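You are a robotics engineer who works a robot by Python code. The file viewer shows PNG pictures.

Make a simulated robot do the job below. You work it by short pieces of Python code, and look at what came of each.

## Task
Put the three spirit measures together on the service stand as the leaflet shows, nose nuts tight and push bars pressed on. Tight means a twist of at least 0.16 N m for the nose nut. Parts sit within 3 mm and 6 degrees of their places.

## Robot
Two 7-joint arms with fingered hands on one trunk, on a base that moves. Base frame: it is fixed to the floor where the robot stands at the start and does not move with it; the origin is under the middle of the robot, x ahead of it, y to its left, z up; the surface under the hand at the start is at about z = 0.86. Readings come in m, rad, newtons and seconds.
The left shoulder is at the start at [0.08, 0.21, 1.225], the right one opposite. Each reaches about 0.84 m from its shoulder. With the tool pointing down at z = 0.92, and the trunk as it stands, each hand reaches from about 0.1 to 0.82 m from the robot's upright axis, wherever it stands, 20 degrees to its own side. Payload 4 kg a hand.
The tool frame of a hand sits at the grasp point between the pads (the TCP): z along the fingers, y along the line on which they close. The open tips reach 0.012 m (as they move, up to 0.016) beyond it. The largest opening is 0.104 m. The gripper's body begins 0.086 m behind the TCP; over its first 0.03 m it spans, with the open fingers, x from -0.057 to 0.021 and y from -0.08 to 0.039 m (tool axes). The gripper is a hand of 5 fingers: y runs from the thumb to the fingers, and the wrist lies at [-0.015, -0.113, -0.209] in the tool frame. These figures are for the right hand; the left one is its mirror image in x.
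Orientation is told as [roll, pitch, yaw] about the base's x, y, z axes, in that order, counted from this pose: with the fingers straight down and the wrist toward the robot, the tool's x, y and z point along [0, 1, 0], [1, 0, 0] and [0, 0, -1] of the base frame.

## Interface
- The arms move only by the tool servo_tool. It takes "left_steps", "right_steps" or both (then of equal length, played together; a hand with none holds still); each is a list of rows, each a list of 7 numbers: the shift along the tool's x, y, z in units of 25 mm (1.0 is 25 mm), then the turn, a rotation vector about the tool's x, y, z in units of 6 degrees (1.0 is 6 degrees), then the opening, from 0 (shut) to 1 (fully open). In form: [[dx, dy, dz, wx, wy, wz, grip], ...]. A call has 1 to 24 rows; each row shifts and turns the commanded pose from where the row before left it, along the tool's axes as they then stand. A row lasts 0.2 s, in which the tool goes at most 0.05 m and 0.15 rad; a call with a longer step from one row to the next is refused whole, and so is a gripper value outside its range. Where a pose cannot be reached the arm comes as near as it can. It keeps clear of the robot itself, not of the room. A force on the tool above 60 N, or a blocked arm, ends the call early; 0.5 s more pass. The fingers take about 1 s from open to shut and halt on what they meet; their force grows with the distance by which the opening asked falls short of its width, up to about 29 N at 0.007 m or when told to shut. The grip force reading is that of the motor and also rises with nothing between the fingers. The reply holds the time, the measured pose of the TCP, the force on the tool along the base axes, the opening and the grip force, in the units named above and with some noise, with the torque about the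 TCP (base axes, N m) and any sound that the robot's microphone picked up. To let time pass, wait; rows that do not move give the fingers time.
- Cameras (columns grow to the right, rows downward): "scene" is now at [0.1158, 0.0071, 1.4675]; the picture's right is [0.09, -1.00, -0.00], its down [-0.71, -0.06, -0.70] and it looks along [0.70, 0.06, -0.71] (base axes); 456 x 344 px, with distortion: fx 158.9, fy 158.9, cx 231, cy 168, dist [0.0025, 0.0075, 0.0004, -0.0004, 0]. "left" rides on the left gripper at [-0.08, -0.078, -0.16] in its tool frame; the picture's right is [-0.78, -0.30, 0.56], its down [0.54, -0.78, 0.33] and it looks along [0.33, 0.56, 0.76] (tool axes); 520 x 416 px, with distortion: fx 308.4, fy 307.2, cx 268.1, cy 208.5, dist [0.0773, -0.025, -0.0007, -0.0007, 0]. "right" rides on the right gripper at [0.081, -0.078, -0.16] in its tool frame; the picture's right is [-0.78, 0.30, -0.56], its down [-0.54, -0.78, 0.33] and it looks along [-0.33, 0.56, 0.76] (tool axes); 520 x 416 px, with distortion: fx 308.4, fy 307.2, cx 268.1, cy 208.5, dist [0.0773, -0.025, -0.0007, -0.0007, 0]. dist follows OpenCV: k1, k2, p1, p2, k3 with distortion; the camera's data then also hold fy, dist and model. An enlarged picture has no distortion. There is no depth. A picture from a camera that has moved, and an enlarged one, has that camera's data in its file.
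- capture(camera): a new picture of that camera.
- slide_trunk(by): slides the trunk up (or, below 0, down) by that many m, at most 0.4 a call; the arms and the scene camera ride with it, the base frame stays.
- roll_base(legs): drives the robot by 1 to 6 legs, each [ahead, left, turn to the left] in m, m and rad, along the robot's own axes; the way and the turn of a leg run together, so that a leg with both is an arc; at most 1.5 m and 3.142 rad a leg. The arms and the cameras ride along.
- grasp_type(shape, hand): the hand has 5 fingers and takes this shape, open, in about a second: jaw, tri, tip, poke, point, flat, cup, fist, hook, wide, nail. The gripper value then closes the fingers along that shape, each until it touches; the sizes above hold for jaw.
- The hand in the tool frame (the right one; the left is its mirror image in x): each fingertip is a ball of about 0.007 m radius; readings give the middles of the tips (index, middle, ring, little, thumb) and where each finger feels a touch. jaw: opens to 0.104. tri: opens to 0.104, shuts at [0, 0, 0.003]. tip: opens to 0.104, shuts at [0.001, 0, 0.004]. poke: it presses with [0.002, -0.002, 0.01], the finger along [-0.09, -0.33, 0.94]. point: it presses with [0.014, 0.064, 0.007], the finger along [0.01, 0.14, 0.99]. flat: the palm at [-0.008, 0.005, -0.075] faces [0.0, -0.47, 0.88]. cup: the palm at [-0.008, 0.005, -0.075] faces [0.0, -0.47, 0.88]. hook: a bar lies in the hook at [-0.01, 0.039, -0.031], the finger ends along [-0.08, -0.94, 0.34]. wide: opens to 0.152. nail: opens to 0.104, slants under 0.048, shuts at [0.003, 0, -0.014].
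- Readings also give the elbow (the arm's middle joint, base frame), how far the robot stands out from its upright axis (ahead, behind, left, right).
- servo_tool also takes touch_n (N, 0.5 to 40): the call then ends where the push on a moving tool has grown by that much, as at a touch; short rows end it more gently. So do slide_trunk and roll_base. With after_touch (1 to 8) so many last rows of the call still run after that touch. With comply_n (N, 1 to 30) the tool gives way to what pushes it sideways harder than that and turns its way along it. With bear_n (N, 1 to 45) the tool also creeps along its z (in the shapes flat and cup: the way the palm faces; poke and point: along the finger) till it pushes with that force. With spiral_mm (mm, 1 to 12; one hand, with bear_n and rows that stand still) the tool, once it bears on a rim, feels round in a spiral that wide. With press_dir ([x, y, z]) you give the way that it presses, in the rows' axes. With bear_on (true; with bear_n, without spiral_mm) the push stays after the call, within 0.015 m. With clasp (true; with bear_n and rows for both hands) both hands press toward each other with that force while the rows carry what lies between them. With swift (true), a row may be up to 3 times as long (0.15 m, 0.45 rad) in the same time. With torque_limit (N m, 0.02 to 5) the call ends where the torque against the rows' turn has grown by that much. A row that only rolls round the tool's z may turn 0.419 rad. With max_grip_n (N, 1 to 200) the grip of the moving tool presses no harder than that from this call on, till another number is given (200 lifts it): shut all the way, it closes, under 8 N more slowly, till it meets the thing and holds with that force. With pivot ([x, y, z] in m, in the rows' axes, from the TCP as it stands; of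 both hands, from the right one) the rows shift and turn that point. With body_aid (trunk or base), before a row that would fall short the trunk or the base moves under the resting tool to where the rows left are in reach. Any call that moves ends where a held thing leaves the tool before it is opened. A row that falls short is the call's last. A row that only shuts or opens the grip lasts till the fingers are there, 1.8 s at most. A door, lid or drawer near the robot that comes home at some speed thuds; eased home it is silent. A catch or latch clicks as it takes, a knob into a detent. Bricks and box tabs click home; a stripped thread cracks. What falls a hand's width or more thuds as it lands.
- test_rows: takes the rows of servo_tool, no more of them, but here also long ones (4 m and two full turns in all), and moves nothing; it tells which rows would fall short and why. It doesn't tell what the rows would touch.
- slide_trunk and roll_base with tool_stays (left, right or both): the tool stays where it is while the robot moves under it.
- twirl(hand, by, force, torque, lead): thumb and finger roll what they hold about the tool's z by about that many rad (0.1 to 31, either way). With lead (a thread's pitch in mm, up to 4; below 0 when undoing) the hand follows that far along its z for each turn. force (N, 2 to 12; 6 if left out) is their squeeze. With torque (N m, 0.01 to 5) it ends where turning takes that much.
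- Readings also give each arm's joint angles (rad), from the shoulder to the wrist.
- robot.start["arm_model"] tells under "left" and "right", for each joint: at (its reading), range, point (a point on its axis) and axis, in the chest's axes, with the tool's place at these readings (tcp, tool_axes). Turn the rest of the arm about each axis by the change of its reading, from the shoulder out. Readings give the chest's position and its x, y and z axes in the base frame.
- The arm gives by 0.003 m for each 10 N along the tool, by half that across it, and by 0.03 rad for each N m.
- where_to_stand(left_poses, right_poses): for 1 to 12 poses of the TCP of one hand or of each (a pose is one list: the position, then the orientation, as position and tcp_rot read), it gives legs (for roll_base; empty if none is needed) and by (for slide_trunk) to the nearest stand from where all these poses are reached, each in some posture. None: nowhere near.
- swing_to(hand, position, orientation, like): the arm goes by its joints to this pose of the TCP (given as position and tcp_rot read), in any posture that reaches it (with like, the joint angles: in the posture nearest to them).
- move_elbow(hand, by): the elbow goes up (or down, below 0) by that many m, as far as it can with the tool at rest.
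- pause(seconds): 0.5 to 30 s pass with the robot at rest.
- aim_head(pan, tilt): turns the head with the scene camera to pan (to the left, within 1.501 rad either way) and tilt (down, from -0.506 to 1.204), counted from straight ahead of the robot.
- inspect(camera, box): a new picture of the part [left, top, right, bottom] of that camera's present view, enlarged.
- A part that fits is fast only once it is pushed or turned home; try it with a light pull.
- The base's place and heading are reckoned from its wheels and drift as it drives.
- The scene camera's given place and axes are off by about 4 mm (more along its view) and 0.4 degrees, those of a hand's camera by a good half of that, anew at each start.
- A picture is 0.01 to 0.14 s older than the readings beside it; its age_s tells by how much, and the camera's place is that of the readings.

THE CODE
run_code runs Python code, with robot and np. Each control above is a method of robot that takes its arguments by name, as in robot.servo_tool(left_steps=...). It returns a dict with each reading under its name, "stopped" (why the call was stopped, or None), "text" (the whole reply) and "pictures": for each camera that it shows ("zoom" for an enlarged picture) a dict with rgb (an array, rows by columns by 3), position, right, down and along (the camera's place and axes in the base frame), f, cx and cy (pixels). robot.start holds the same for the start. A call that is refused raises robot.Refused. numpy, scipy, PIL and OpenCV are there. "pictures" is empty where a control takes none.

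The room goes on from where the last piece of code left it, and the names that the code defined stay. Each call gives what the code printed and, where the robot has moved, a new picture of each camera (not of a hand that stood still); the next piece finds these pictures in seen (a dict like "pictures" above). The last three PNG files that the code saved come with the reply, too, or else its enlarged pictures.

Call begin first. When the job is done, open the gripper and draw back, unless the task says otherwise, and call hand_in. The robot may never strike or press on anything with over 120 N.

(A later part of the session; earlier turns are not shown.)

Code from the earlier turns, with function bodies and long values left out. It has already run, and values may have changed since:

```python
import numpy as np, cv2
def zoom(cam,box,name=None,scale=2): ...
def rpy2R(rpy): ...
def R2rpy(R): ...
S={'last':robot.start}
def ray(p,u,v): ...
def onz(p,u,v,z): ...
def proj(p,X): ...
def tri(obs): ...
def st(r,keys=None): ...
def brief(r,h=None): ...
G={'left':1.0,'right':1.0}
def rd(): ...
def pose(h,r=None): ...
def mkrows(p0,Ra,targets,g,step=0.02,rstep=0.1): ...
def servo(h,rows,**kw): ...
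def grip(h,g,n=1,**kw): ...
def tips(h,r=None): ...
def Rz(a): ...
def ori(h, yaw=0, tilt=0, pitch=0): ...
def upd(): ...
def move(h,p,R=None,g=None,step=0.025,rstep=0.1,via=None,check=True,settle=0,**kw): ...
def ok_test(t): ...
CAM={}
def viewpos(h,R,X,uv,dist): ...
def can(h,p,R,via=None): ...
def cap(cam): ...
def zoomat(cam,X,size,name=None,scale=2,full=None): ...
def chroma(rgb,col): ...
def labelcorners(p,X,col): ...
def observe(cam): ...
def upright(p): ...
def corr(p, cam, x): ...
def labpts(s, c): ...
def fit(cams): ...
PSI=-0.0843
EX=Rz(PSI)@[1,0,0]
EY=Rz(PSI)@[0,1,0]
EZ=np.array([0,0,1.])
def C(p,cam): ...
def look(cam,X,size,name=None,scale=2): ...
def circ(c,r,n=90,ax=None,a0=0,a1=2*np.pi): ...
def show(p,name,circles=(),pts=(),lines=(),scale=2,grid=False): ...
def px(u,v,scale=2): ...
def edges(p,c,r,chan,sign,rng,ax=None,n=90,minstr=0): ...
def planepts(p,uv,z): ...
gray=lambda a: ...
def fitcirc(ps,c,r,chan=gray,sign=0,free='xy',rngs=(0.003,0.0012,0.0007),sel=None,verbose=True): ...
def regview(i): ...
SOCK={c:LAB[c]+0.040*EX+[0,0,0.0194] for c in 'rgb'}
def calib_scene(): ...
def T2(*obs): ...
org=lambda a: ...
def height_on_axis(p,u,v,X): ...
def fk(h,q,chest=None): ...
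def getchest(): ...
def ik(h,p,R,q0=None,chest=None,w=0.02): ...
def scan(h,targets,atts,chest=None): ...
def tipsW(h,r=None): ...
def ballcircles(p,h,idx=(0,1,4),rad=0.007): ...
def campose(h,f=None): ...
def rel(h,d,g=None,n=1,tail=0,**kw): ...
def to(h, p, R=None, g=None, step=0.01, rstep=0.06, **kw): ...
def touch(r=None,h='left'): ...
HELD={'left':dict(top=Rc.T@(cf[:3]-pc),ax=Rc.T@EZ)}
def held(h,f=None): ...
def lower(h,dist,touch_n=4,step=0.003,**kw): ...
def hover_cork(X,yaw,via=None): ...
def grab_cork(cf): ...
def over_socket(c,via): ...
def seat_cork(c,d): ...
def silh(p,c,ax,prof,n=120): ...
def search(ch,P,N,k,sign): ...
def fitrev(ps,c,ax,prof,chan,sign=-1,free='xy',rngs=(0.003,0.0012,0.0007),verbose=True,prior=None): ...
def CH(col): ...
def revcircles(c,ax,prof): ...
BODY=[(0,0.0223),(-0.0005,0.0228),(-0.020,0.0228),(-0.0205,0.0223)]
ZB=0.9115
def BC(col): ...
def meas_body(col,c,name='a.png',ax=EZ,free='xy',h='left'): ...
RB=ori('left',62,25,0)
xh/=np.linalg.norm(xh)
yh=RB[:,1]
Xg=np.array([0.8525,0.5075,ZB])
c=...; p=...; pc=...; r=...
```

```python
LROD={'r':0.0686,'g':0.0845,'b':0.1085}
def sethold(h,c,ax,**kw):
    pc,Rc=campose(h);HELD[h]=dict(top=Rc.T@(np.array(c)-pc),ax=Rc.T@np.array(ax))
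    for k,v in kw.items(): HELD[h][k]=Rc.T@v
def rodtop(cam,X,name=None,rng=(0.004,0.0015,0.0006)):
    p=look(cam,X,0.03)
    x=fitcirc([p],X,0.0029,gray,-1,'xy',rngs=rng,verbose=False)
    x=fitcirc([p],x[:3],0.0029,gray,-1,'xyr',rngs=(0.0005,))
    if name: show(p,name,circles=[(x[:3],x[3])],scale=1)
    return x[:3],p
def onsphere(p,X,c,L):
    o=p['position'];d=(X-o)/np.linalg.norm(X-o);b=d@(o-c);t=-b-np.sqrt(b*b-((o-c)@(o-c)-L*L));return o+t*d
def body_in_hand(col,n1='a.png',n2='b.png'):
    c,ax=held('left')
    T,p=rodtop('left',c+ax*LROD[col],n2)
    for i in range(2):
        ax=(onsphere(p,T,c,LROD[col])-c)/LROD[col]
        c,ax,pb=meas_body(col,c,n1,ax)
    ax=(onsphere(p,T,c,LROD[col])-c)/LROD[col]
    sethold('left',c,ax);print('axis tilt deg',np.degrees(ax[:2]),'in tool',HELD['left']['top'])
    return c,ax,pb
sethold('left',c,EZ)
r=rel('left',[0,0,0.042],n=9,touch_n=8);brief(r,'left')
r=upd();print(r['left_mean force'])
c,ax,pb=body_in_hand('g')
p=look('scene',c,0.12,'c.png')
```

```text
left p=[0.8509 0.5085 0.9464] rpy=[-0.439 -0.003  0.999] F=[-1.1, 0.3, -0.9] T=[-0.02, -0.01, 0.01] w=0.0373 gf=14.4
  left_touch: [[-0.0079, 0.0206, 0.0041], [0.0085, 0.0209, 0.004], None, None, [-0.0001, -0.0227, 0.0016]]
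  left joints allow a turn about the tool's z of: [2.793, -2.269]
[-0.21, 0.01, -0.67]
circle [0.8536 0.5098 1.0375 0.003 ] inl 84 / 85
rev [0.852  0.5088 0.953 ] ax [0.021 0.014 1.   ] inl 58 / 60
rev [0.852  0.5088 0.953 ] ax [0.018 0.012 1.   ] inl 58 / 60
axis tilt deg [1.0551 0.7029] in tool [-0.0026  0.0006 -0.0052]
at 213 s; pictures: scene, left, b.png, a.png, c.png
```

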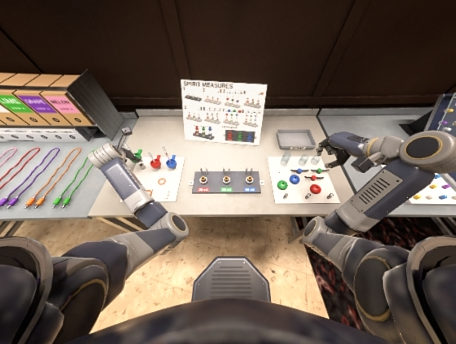

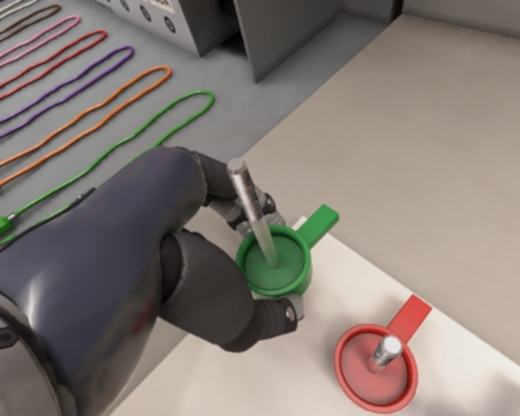

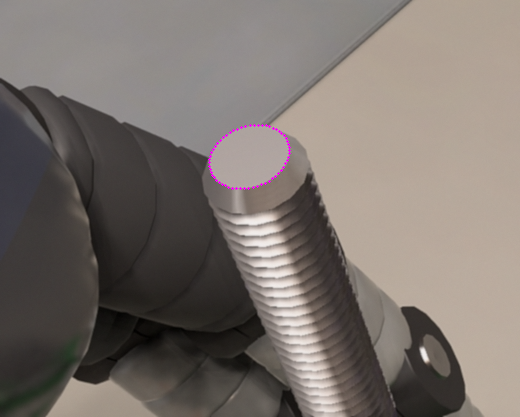

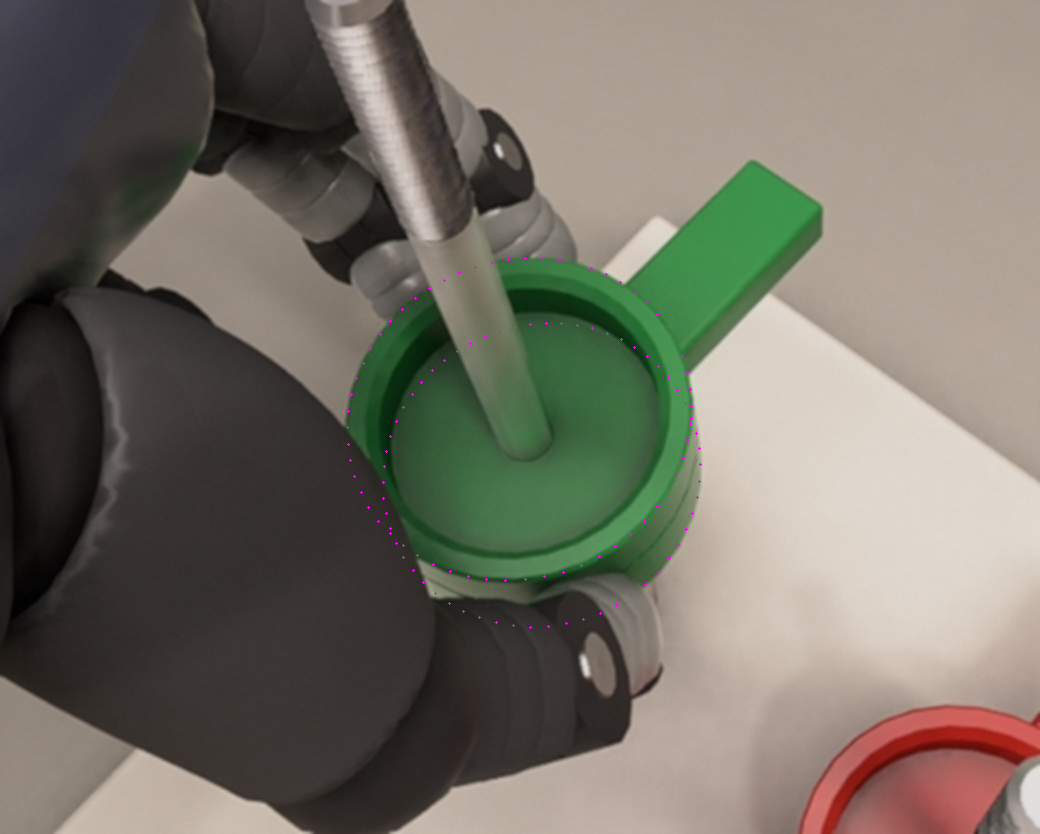

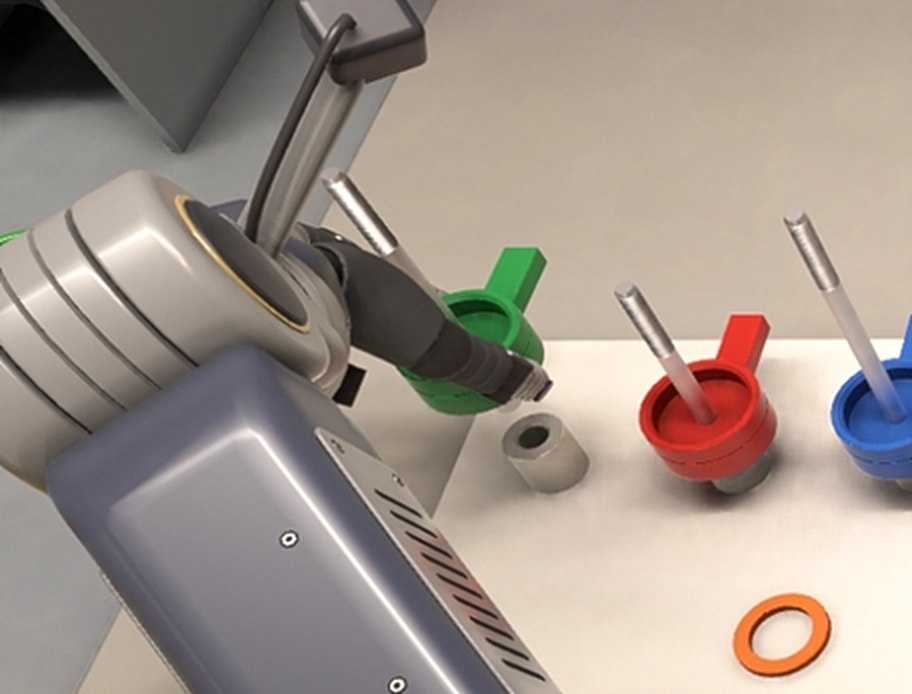

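```python
def lug_from(p,c,ax,a,b,s=2):
    A=onz(p,*px(*a,s),c[2]-0.0105);B=onz(p,*px(*b,s),c[2]-0.0105);m=(A+B)/2-(c-0.0105*ax);m-=ax*(m@ax)
    print('lug len',np.linalg.norm(m),'width',np.linalg.norm(A-B),'dir',np.degrees(np.arctan2(m[1],m[0])-PSI));return m/np.linalg.norm(m)
lug=lug_from(pb,c,ax,(752,160),(822,206));sethold('left',c,ax,lug=lug)
def R_for(h,lugdir=None):
    a=HELD[h]['ax'];l=HELD[h]['lug'];l=l-a*(l@a);l/=np.linalg.norm(l)
    L=EX if lugdir is None else lugdir
    return np.stack([L,np.cross(EZ,L),EZ],1)@np.stack([l,np.cross(a,l),a],1).T
for a,uv,d in [((70,0,25),(170,200),0.45),((60,0,25),(150,220),0.45),((60,0,35),(150,260),0.45),((50,0,30),(110,250),0.42)]:
    R=ori('right',*a);pp=viewpos('right',R,SOCK['g']+[0,0,0.02],uv,d);print(a,pp,'cam',pp+R@CAM['right']['t'],can('right',pp,R))
```

```text
lug len 0.053794501208444645 width 0.012867869989637955 dir -1.961343273049294
(70, 0, 25) [ 0.6879 -0.1182  1.0708] cam [ 0.556  -0.2092  1.1845] (True, 'every row is in reach')
(60, 0, 25) [ 0.6698 -0.0917  1.0996] cam [ 0.5241 -0.1585  1.2133] (True, 'every row is in reach')
(60, 0, 35) [ 0.6455 -0.0765  1.0991] cam [ 0.4897 -0.1577  1.187 ] (True, 'every row is in reach')
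(50, 0, 30) [ 0.6825 -0.0617  1.1051] cam [ 0.5208 -0.1088  1.2063] (True, 'every row is in reach')
at 213 s; pictures: scene
```

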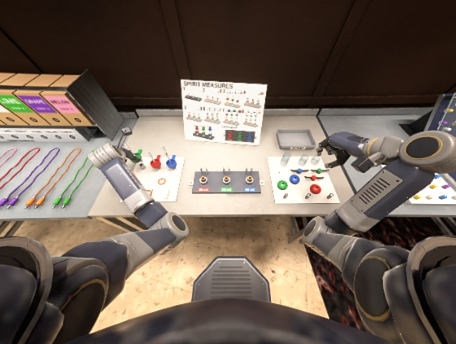

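```python
def uv_of(h,p,R,X):
    v=CAM[h]['R'].T@(R.T@(np.array(X)-p)-CAM[h]['t']);return np.array([268+308*v[0]/v[2],208+308*v[1]/v[2]]),v[2]
def free_uv(h,uv):
    u,v=uv
    if h=='left': u=536-u
    return 30<u and 30<v<380 and (u<215 or (u<420 and v<120))
for cp in [(0.73,-0.22,1.07),(0.70,-0.2,1.06)]:
  for yaw in (20,40,60,80):
    for tilt in (0,-20):
      for pitch in (20,35,50):
        R=ori('right',yaw,tilt,pitch);pp=np.array(cp)-R@CAM['right']['t']
        us=[uv_of('right',pp,R,SOCK[k]+[0,0,0.02])[0] for k in 'rgb']
        if all(free_uv('right',u) for u in us) and pp[2]>0.975:
            q,e,J=ik('right',pp,R);print(cp,(yaw,tilt,pitch),pp.round(3),np.round(us),round(e,3),J[3][1].round(2),J[6][1].round(2)) if e<0.002 else None
```

```text
(0.73, -0.22, 1.07) (80, 0, 35) [ 0.849 -0.09   0.982] [[103. 110.]
 [ 78. 140.]
 [ 34. 192.]] 0.0 [ 0.52 -0.24  1.11] [ 0.83 -0.24  1.07]
at 213 s; pictures: none, as the robot has not moved
```

```python
RV_=ori('right',78,0,35);PV=np.array([0.735,-0.225,1.08])-RV_@CAM['right']['t']
r=move('right',PV,RV_,g=0.0,via=[(PV+[0,0,0.07],RV_)],max_grip_n=3);brief(r,'right')
RG=R_for('left')
CORKTOP={k:SOCK[k]+[0,0,0.0135] for k in 'rgb'}
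def tcp_for(h,Xtop,R): return np.array(Xtop)-R@HELD[h]['top']
hov=tcp_for('left',CORKTOP['g']-0.045*EX+[0,0,0.075],RG)
p0=pose('left')[0]
r=move('left',hov,RG,via=[([0.73,p0[1],0.975],RG),([0.69,0.33,0.975],RG)],step=0.02);upd();brief(S['last'],'left')
pR=look('right',CORKTOP['g']+[-0.02,0,0.04],0.12);c,ax=held('left')
show(pR,'b.png',circles=revcircles(c,ax,BODY[1:3]+[(-0.0205-0.024,0.0045)])+[(CORKTOP['g'],0.0102)])
pL=look('left',CORKTOP['g']+[0,0,0.0],0.12)
show(pL,'a.png',circles=[(CORKTOP['g'],0.0102)])
```

```text
right p=[ 0.8599 -0.0999  0.9944] rpy=[-0.002 -0.611  1.279] F=[-0.1, -0.2, 0.5] T=[0.02, 0.01, 0.02] w=0.0 gf=3.2
  left_touch: [[-0.0072, 0.0216, 0.0044], [0.0075, 0.0215, 0.0037], None, None, [-0.0012, -0.0244, 0.0016]]
  right joints allow a turn about the tool's z of: [3.84, -0.175]
left p=[0.6893 0.1046 0.9751] rpy=[-0.446 -0.018  1.039] F=[0.3, -0.2, -0.6] T=[-0.03, 0.0, -0.01] w=0.0368 gf=14.3
  left_mean force: [-0.19, -0.35, -0.49]
  left_touch: [[-0.0085, 0.0209, 0.0041], [0.0075, 0.0202, 0.0042], None, None, [-0.0006, -0.023, 0.0024]]
  right_mean force: [0.35, 0.15, 0.04]
at 224 s; pictures: scene, right, left, b.png, a.png
```

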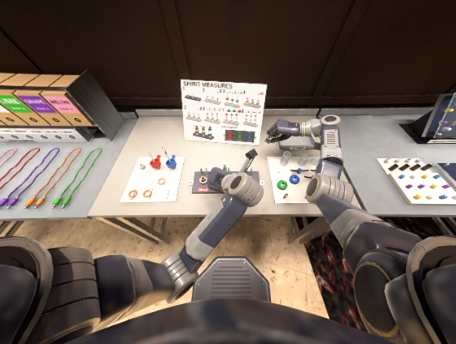

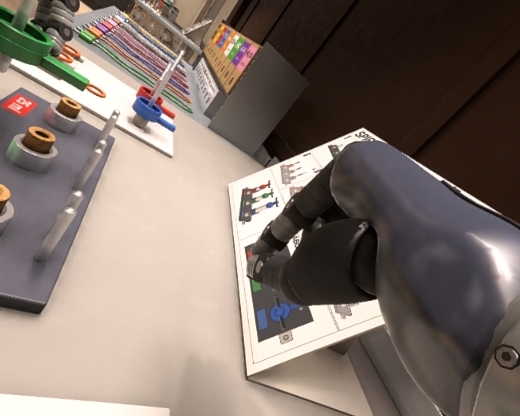

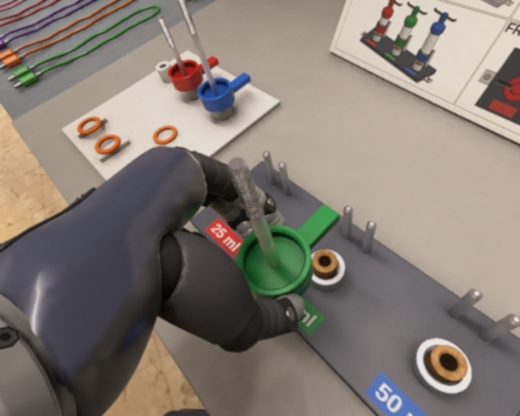

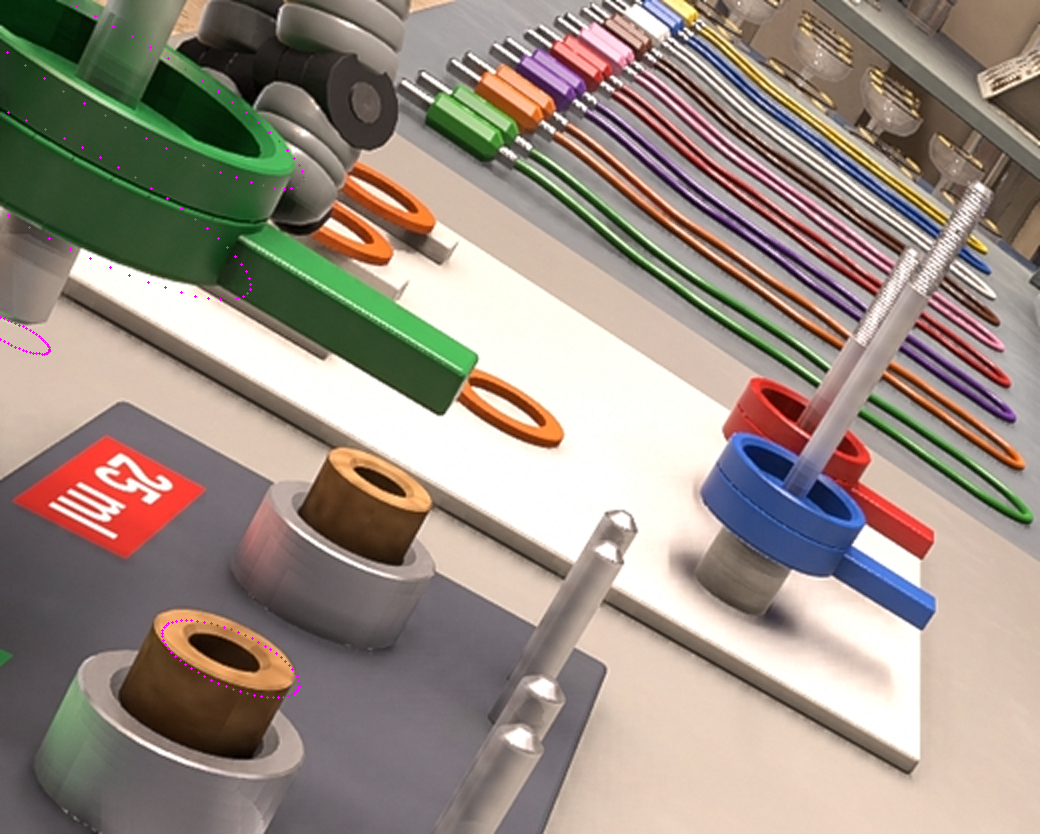

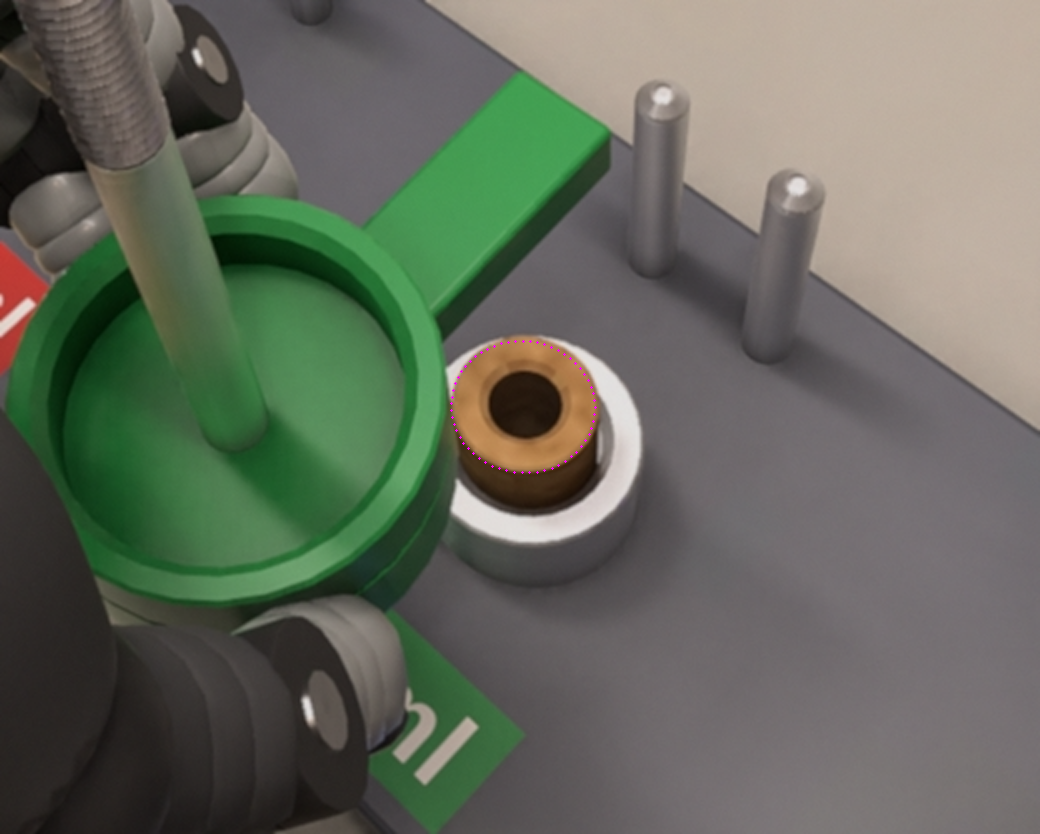

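```python
LSP=0.0205+0.022
def cork_meas(k,cam='left'):
    p=look(cam,CORKTOP[k],0.05)
    x=fitcirc([p],CORKTOP[k]-[0,0,0.0008],0.0052,gray,1,'xy',rngs=(0.0025,0.001,0.0006));x[2]=CORKTOP[k][2]
    return x[:3]
def over_cork(k):
    c,ax,pb=body_in_hand(k,'c.png',None)
    ck=cork_meas(k);R=R_for('left')
    r=to('left',tcp_for('left',ck+[0,0,LSP+0.012],R),R,touch_n=3)
    r=rel('left',[0,0,-0.008],n=2,touch_n=3,tail=1)
    c,ax=held('left');print('spigot - cork (by readings)',(c-LSP*ax-ck)*1000,np.degrees(ax[:2]))
    pR=look('right',CORKTOP[k]+[0,0,0.012],0.05)
    show(pR,'b.png',circles=revcircles(c,ax,BODY[1:3]+[(-LSP,0.0045)])+[(CORKTOP[k],0.0102)])
    pL=look('left',CORKTOP[k]+[0.015,0,0.02],0.12)
    show(pL,'a.png',circles=[(ck,0.0102)],pts=[SOCK[k]+0.045*EX+s*0.0115*EY+[0,0,0.031] for s in (1,-1)])
    return ck,pR,pL
ck,pR,pL=over_cork('g')
```

```text
circle [0.69   0.1032 1.0666 0.003 ] inl 37 / 46
rev [0.6907 0.105  0.9821] ax [-0.009 -0.029  1.   ] inl 46 / 54
rev [0.6907 0.1051 0.9821] ax [-0.008 -0.021  1.   ] inl 47 / 53
axis tilt deg [-0.5069 -1.2723] in tool [-0.0029  0.0001 -0.0051]
circle [0.7339 0.1011 0.9037 0.0052] inl 90 / 90
Traceback (most recent call last):
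  File "code48", line 17, in <module>
    ck,pR,pL=over_cork('g')
             ~~~~~~~~~^^^^^
  File "code48", line 8, in over_cork
    ck=cork_meas(k);R=R_for('left')
                      ~~~~~^^^^^^^^
  File "code45", line 6, in R_for
    a=HELD[h]['ax'];l=HELD[h]['lug'];l=l-a*(l@a);l/=np.linalg.norm(l)
                      ~~~~~~~^^^^^^^
KeyError: 'lug'
at 224 s; pictures: c.png
```

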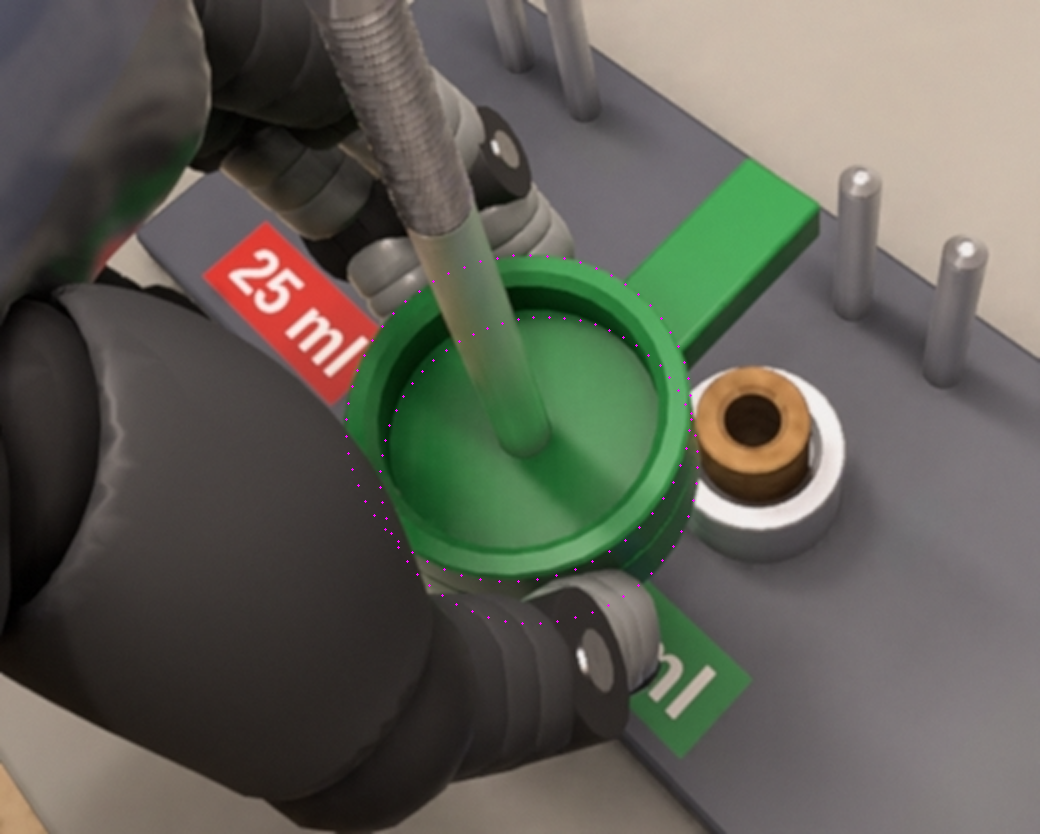

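```python
def sethold(h,c,ax,**kw):
    pc,Rc=campose(h);HELD.setdefault(h,{}).update(top=Rc.T@(np.array(c)-pc),ax=Rc.T@np.array(ax))
    for k,v in kw.items(): HELD[h][k]=Rc.T@v
HELD['left']['ax']=RG.T@EZ;HELD['left']['lug']=RG.T@EX
def over_cork(k):
    c,ax=held('left');c,ax,pb=meas_body(k,c,None,ax);sethold('left',c,ax);print(HELD['left']['top'])
    ck=cork_meas(k);R=R_for('left')
    r=to('left',tcp_for('left',ck+[0,0,LSP+0.012],R),R,touch_n=3)
    r=rel('left',[0,0,-0.008],n=2,touch_n=3,tail=1)
    c,ax=held('left');print('spigot - cork (by readings)',(c-LSP*ax-ck)*1000,np.degrees(ax[:2]))
    pR=look('right',CORKTOP[k]+[0,0,0.012],0.05)
    show(pR,'b.png',circles=revcircles(c,ax,BODY[1:3]+[(-LSP,0.0045)])+[(CORKTOP[k],0.0102)])
    pL=look('left',CORKTOP[k]+[0.015,0,0.02],0.12)
    show(pL,'a.png',circles=[(ck,0.0102)],pts=[SOCK[k]+0.045*EX+s*0.0115*EY+[0,0,0.031] for s in (1,-1)])
    return ck,pR,pL
ck,pR,pL=over_cork('g')
```

```text
rev [0.6909 0.1055 0.9821] ax [0.005 0.006 1.   ] inl 47 / 53
[-0.0028  0.0005 -0.0051]
circle [0.7339 0.1011 0.9037 0.0052] inl 90 / 90
spigot - cork (by readings) [0.9481 1.4833 3.3544] [-0.0618 -0.1818]
at 228 s; pictures: scene, left, b.png, a.png
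```

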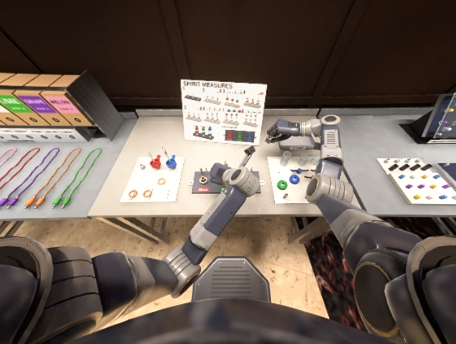

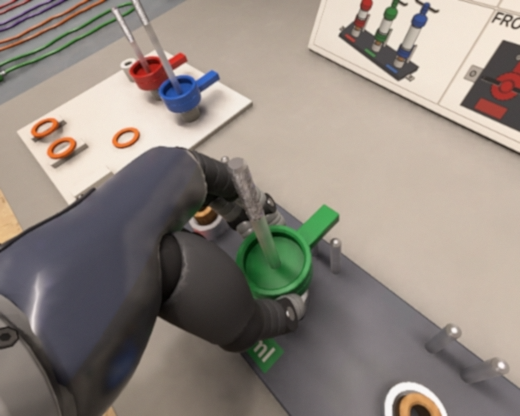

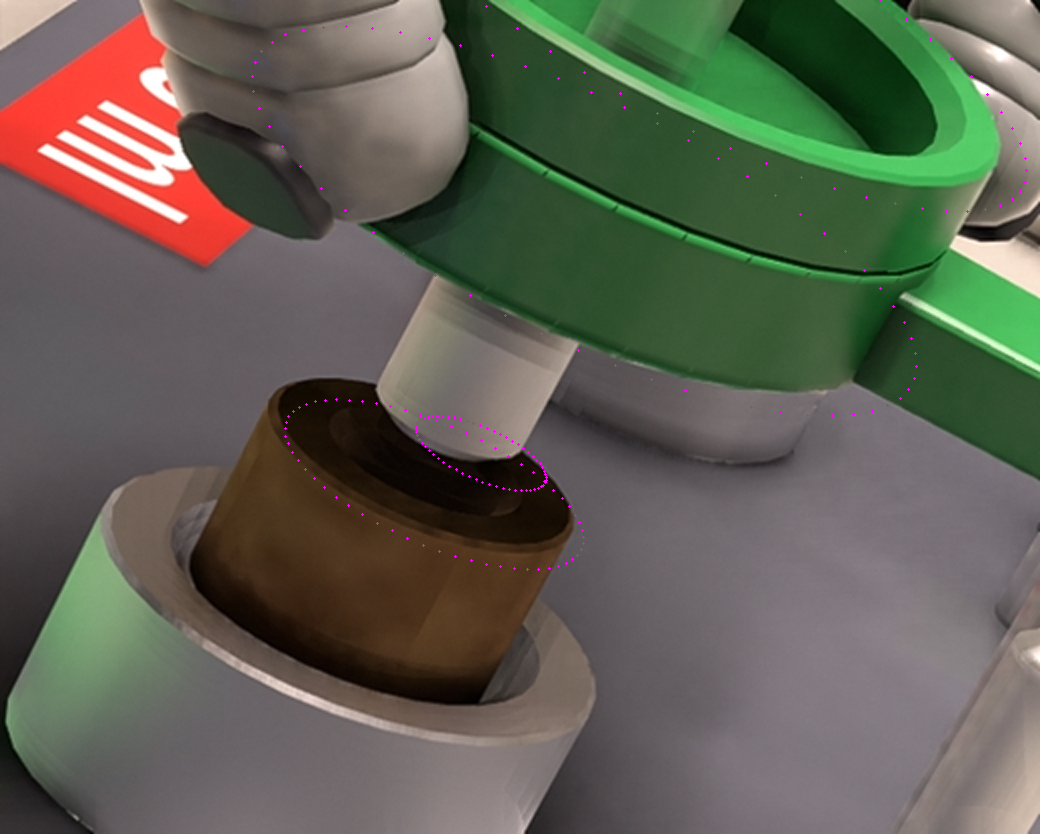

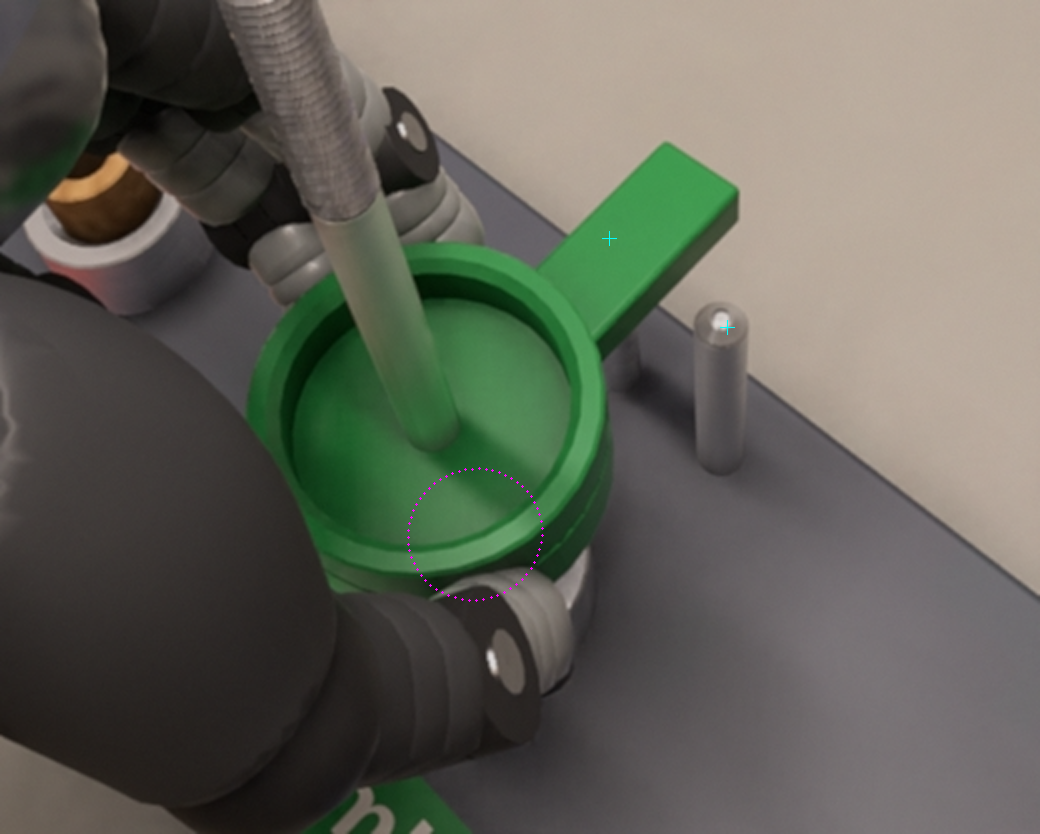

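```python
rel('left',-0.0005*EX-0.0007*EY,tail=1)
r=lower('left',0.012,5,step=0.0015)
r=upd();brief(r,'left')
pR=look('right',CORKTOP['g']+[0.01,0,0.012],0.07,'b.png')
```

```text
lowered 11.2 of 12.0 mm stop: None F [0.6, -0.2, -1.4] z 0.9322 []
left p=[0.732  0.0997 0.9323] rpy=[-0.447 -0.026  1.033] F=[0.3, 0.8, -0.6] T=[-0.01, 0.02, 0.01] w=0.0368 gf=13.9
  left_mean force: [0.13, 0.97, -0.52]
  left_touch: [[-0.0079, 0.0209, 0.0047], [0.0077, 0.0208, 0.0035], None, None, [-0.0004, -0.0234, 0.0018]]
  right_mean force: [0.26, 0.09, -0.1]
at 231 s; pictures: scene, left, b.png
```

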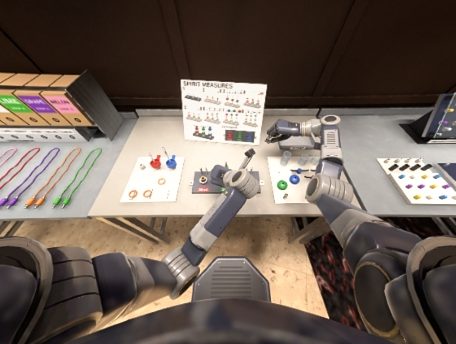

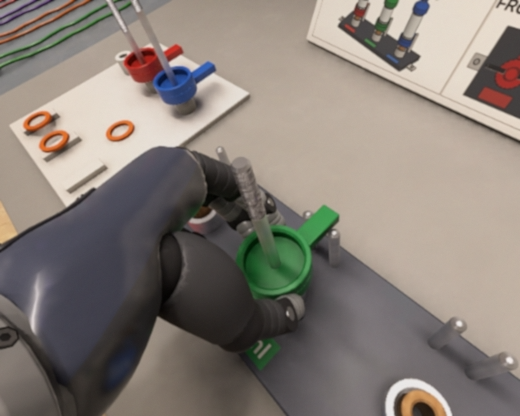

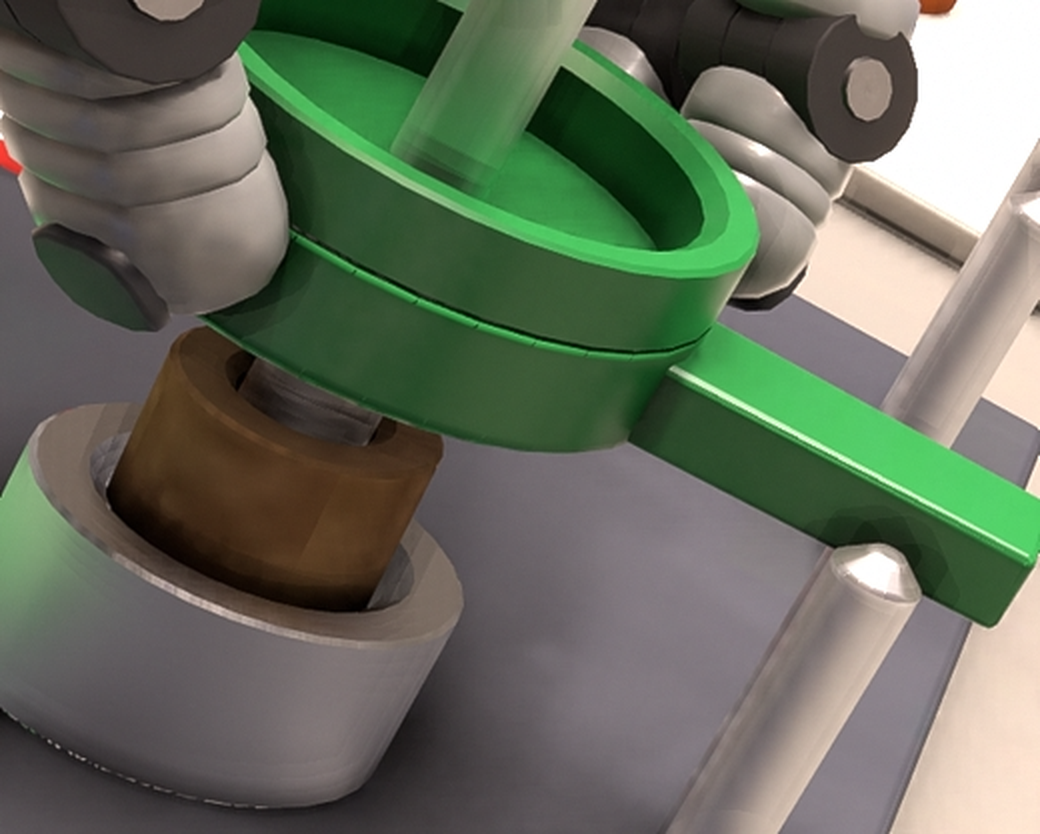

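```python
rel('left',0.0004*EY)
r=lower('left',0.018,6,step=0.001)
r=upd();brief(r,'left')
pR=look('right',CORKTOP['g']+[0.01,0,0.012],0.07);c,ax=held('left');print(c)
show(pR,'b.png',circles=revcircles(c,ax,BODY[1:3])+[(CORKTOP['g'],0.0102)])
```

```text
lowered 13.6 of 18.0 mm stop: stopped in row 18 (left hand): the force on the tool changed by as much as was asked; the commanded pose now lies on the row's line, as far along as the tool got F [0.1, 0.3, 1.0] z 0.9181 []
left p=[0.7337 0.1014 0.918 ] rpy=[-0.444 -0.024  1.032] F=[-0.5, 0.0, 2.7] T=[0.02, 0.01, 0.04] w=0.0369 gf=14.1
  left_mean force: [0.27, -0.43, 0.9]
  left_touch: [[-0.0079, 0.0203, 0.0039], [0.009, 0.0214, 0.0039], None, None, [-0.0005, -0.0233, 0.0022]]
  right_mean force: [0.11, -0.14, -0.11]
[0.735  0.1013 0.9244]
at 236 s; pictures: scene, left, b.png
```

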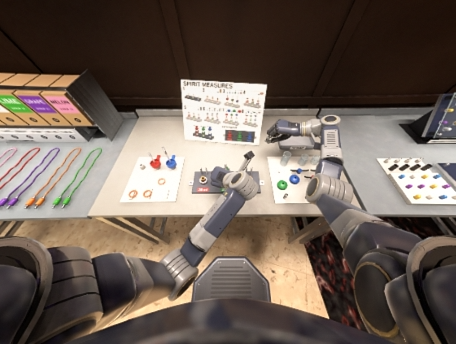

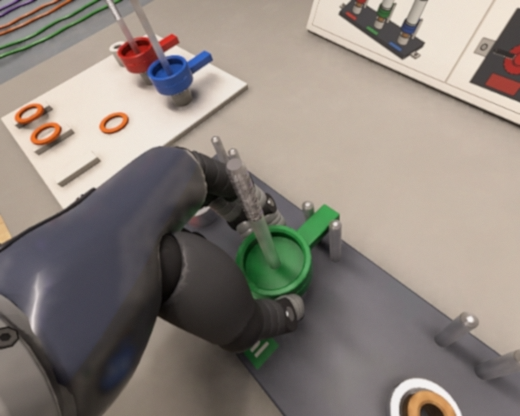

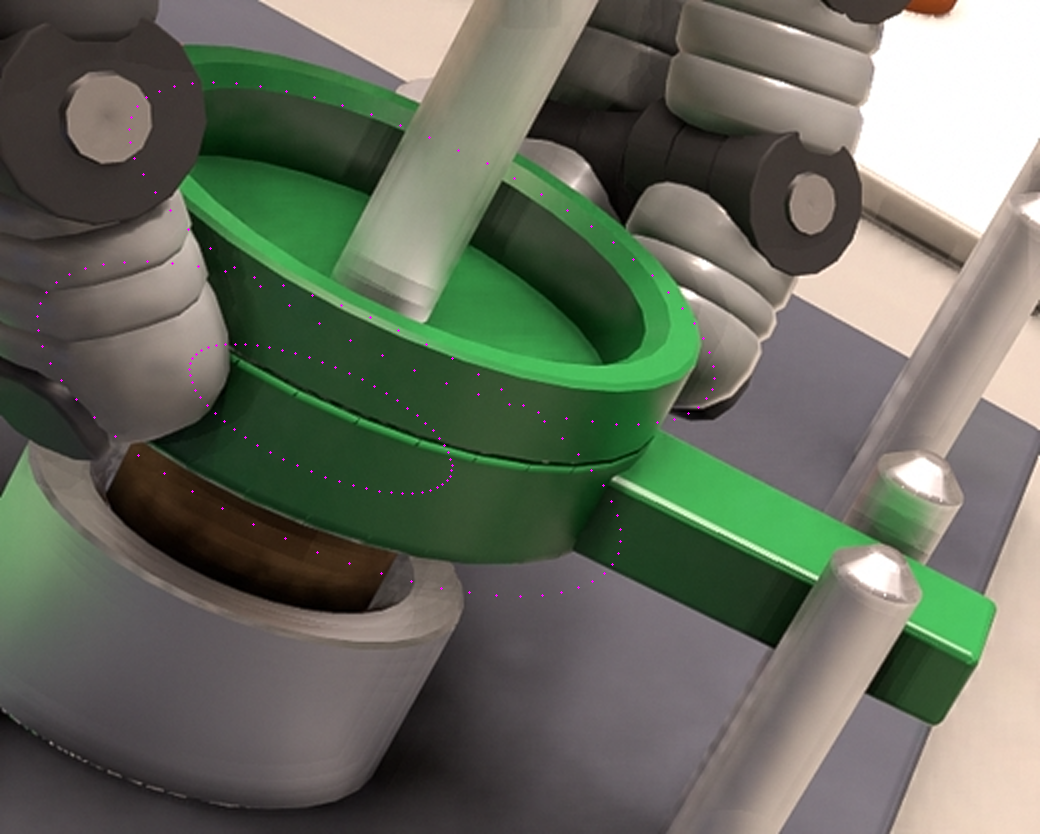

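```python
def push(h,n,F):
    R=pose(h)[1];d=R.T@[0,0,-1]
    return servo(h,[[0,0,0,0,0,0,G[h]]]*n,bear_n=F,press_dir=[float(a) for a in d])
r=push('left',5,8);print(r['text'][:900])
pR=look('right',CORKTOP['g']+[0.01,0,0.012],0.07,'b.png')
r=grip('left',0.53);brief(r,'left')
r=rel('left',[0,0,0.028],n=3)
c,ax,p=meas_body('g',SOCK['g']+[0,0,0.034],'a.png');print((c-SOCK['g'])*1000)
r=rel('left',-0.07*EX,n=4)
```

```text
time: 237.3
left_position: [0.733, 0.1021, 0.9179]
left_tcp_rot: [-0.451, -0.025, 1.034]
left_ft_force: [0.2, 0.5, 6.3]
left_mean force: [0.18, 0.52, 5.71]
left_wrist_torque: [-0.01, 0.01, -0.02]
left_grip_width: 0.0369
left_gripper_force: 13.5
left_shape: tri
left_fingertips: [[-0.0081, 0.0248, 0.004], [0.0095, 0.0242, 0.0043], [0.0253, -0.0049, -0.0646], [0.0373, -0.0064, -0.0699], [0.0004, -0.0281, 0.0028]]
left_touch: [[-0.0081, 0.0207, 0.005], [0.0079, 0.0213, 0.0042], -, -, [-0.001, -0.0232, 0.0032]]
left_joint angles: [-0.906, 0.319, 0.166, 1.545, -0.82, -1.613, 1.862]
left_elbow: [0.3861, 0.2593, 0.994]
right_position: [0.8588, -0.1006, 0.9944]
right_tcp_rot: [0.002, -0.615, 1.28]
right_ft_force: [-0.3, -0.1, 0.2]
right_mean force: [0.2, -0.11, 0.06]
right_wrist_torque: [0.01, -0.03, 0.0]
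right_grip_width: 0.0
right_gripper_force: 2.9
right_shape: tip
right_fingertips: [[0.0006, 
left p=[0.733  0.1024 0.9178] rpy=[-0.448 -0.028  1.032] F=[0.2, 0.4, 0.6] T=[0.0, -0.06, -0.02] w=0.0552 gf=0.0
  left_mean force: [0.07, 0.14, 0.36]
  right_mean force: [0.13, 0.09, -0.16]
  left joints allow a turn about the tool's z of: [6.283, -2.618]
rev [0.734  0.1018 0.925 ] ax [0. 0. 1.] inl 62 / 73
[ 0.7223  0.6323 34.    ]
at 242 s; pictures: scene, left, b.png, a.png
```

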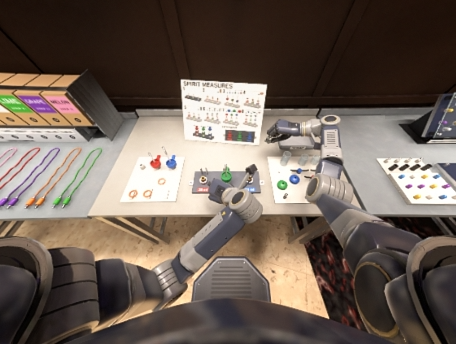

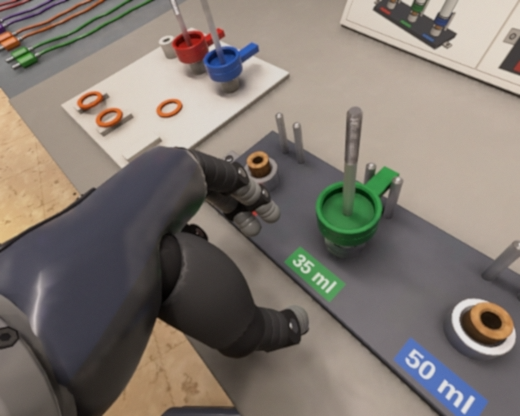

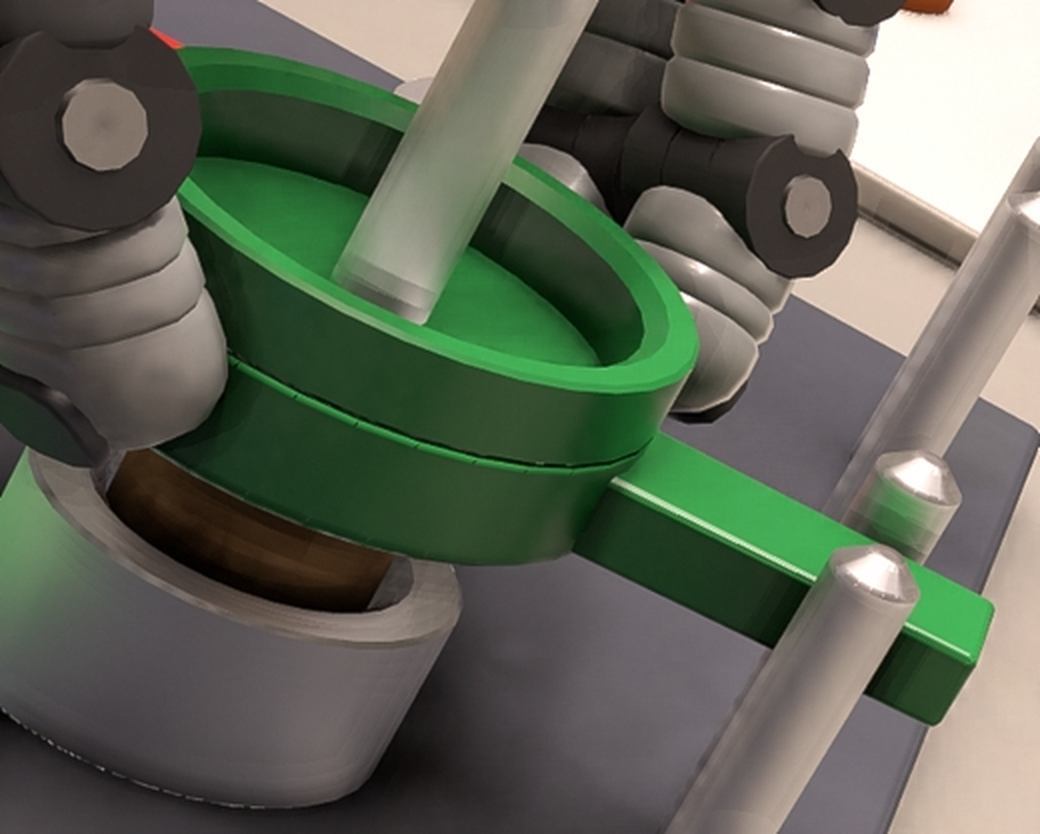

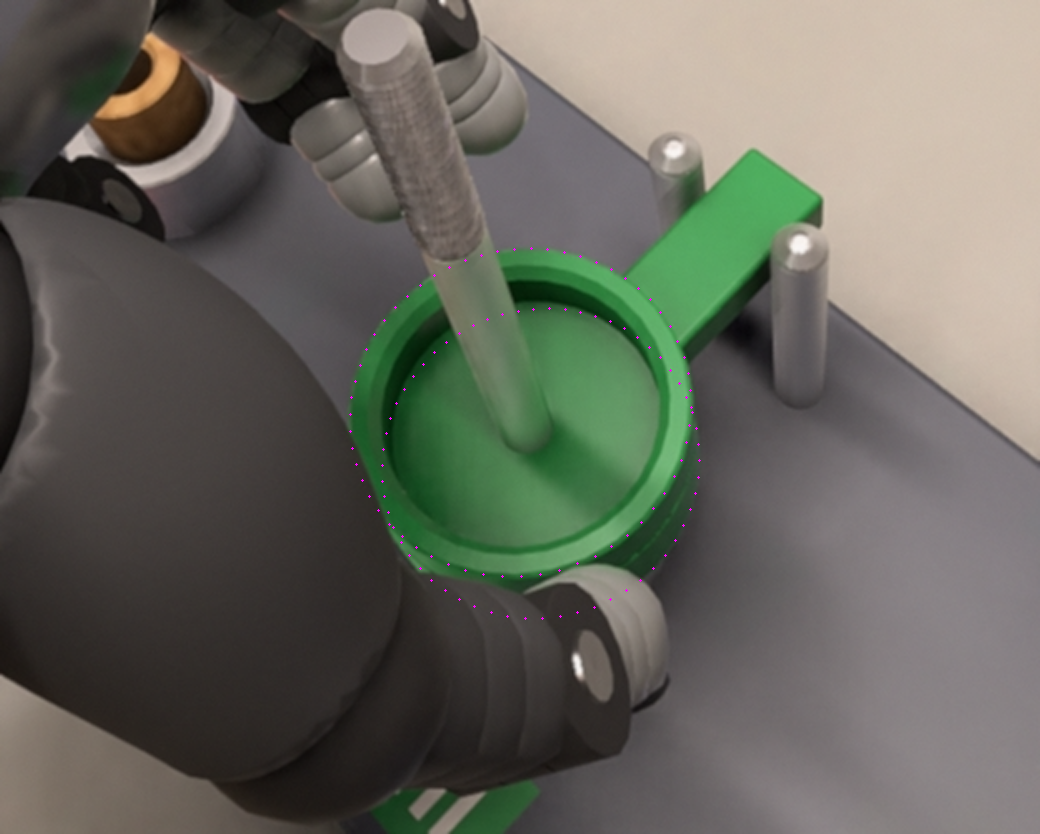

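```python
def fetch_body(k,Xb):
    r=move('left',Xb-0.07*EX+[0,0,0.035],RB,g=0.53,via=[([0.66,0.33,0.965],RB)]);upd()
    c,ax,p=meas_body(k,Xb,None)
    if np.linalg.norm(c-Xb)>0.003: raise RuntimeError('moved')
    r=to('left',c+[0,0,0.025]-0.0005*xh,RB,step=0.012,touch_n=2.5)
    if r['stopped']: raise RuntimeError('touch')
    c,ax,p=meas_body(k,c,None)
    r=to('left',c+[0,0,-0.007]-0.0005*xh,RB,step=0.005,touch_n=2.5);brief(r,'left')
    if r['stopped']: raise RuntimeError('touch')
    r=grip('left',0.0,max_grip_n=14);r=upd();brief(r,'left')
    c,ax,p=meas_body(k,c,None);sethold('left',c,EZ)
    r=rel('left',[0,0,0.042],n=9,touch_n=8);r=upd();print(r['left_mean force'])
    return body_in_hand(k)
c,ax,pb=fetch_body('r',np.array([0.8456,0.433,ZB]))
```

```text
rev [0.8464 0.4341 0.9115] ax [0. 0. 1.] inl 81 / 81
rev [0.8458 0.4338 0.9115] ax [0. 0. 1.] inl 58 / 69
left p=[0.8471 0.4334 0.9044] rpy=[-0.442  0.001  0.996] F=[0.1, -0.2, -0.2] T=[0.01, -0.01, 0.01] w=0.0552 gf=0.0
  left joints allow a turn about the tool's z of: [3.491, -2.618]
left p=[0.8472 0.4334 0.9042] rpy=[-0.442  0.001  0.996] F=[-0.7, 0.8, -0.2] T=[-0.02, -0.01, -0.02] w=0.0392 gf=14.6
  left_mean force: [0.09, -0.45, -0.19]
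  left_touch: [[-0.008, 0.0195, 0.0039], [0.0067, 0.0213, 0.0042], None, None, [-0.0002, -0.024, 0.0023]]
  right_mean force: [0.01, 0.24, 0.11]
rev [0.8467 0.434  0.9115] ax [0. 0. 1.] inl 57 / 58
[-0.21, -0.08, -0.85]
circle [0.8462 0.4358 1.0211 0.003 ] inl 90 / 90
rev [0.847  0.4346 0.9525] ax [-0.014  0.021  1.   ] inl 55 / 59
rev [0.847  0.4345 0.9525] ax [-0.012  0.017  1.   ] inl 55 / 59
axis tilt deg [-0.7203  1.0651] in tool [-0.0018  0.0003 -0.0065]
at 256 s; pictures: scene, left, b.png, a.png
```

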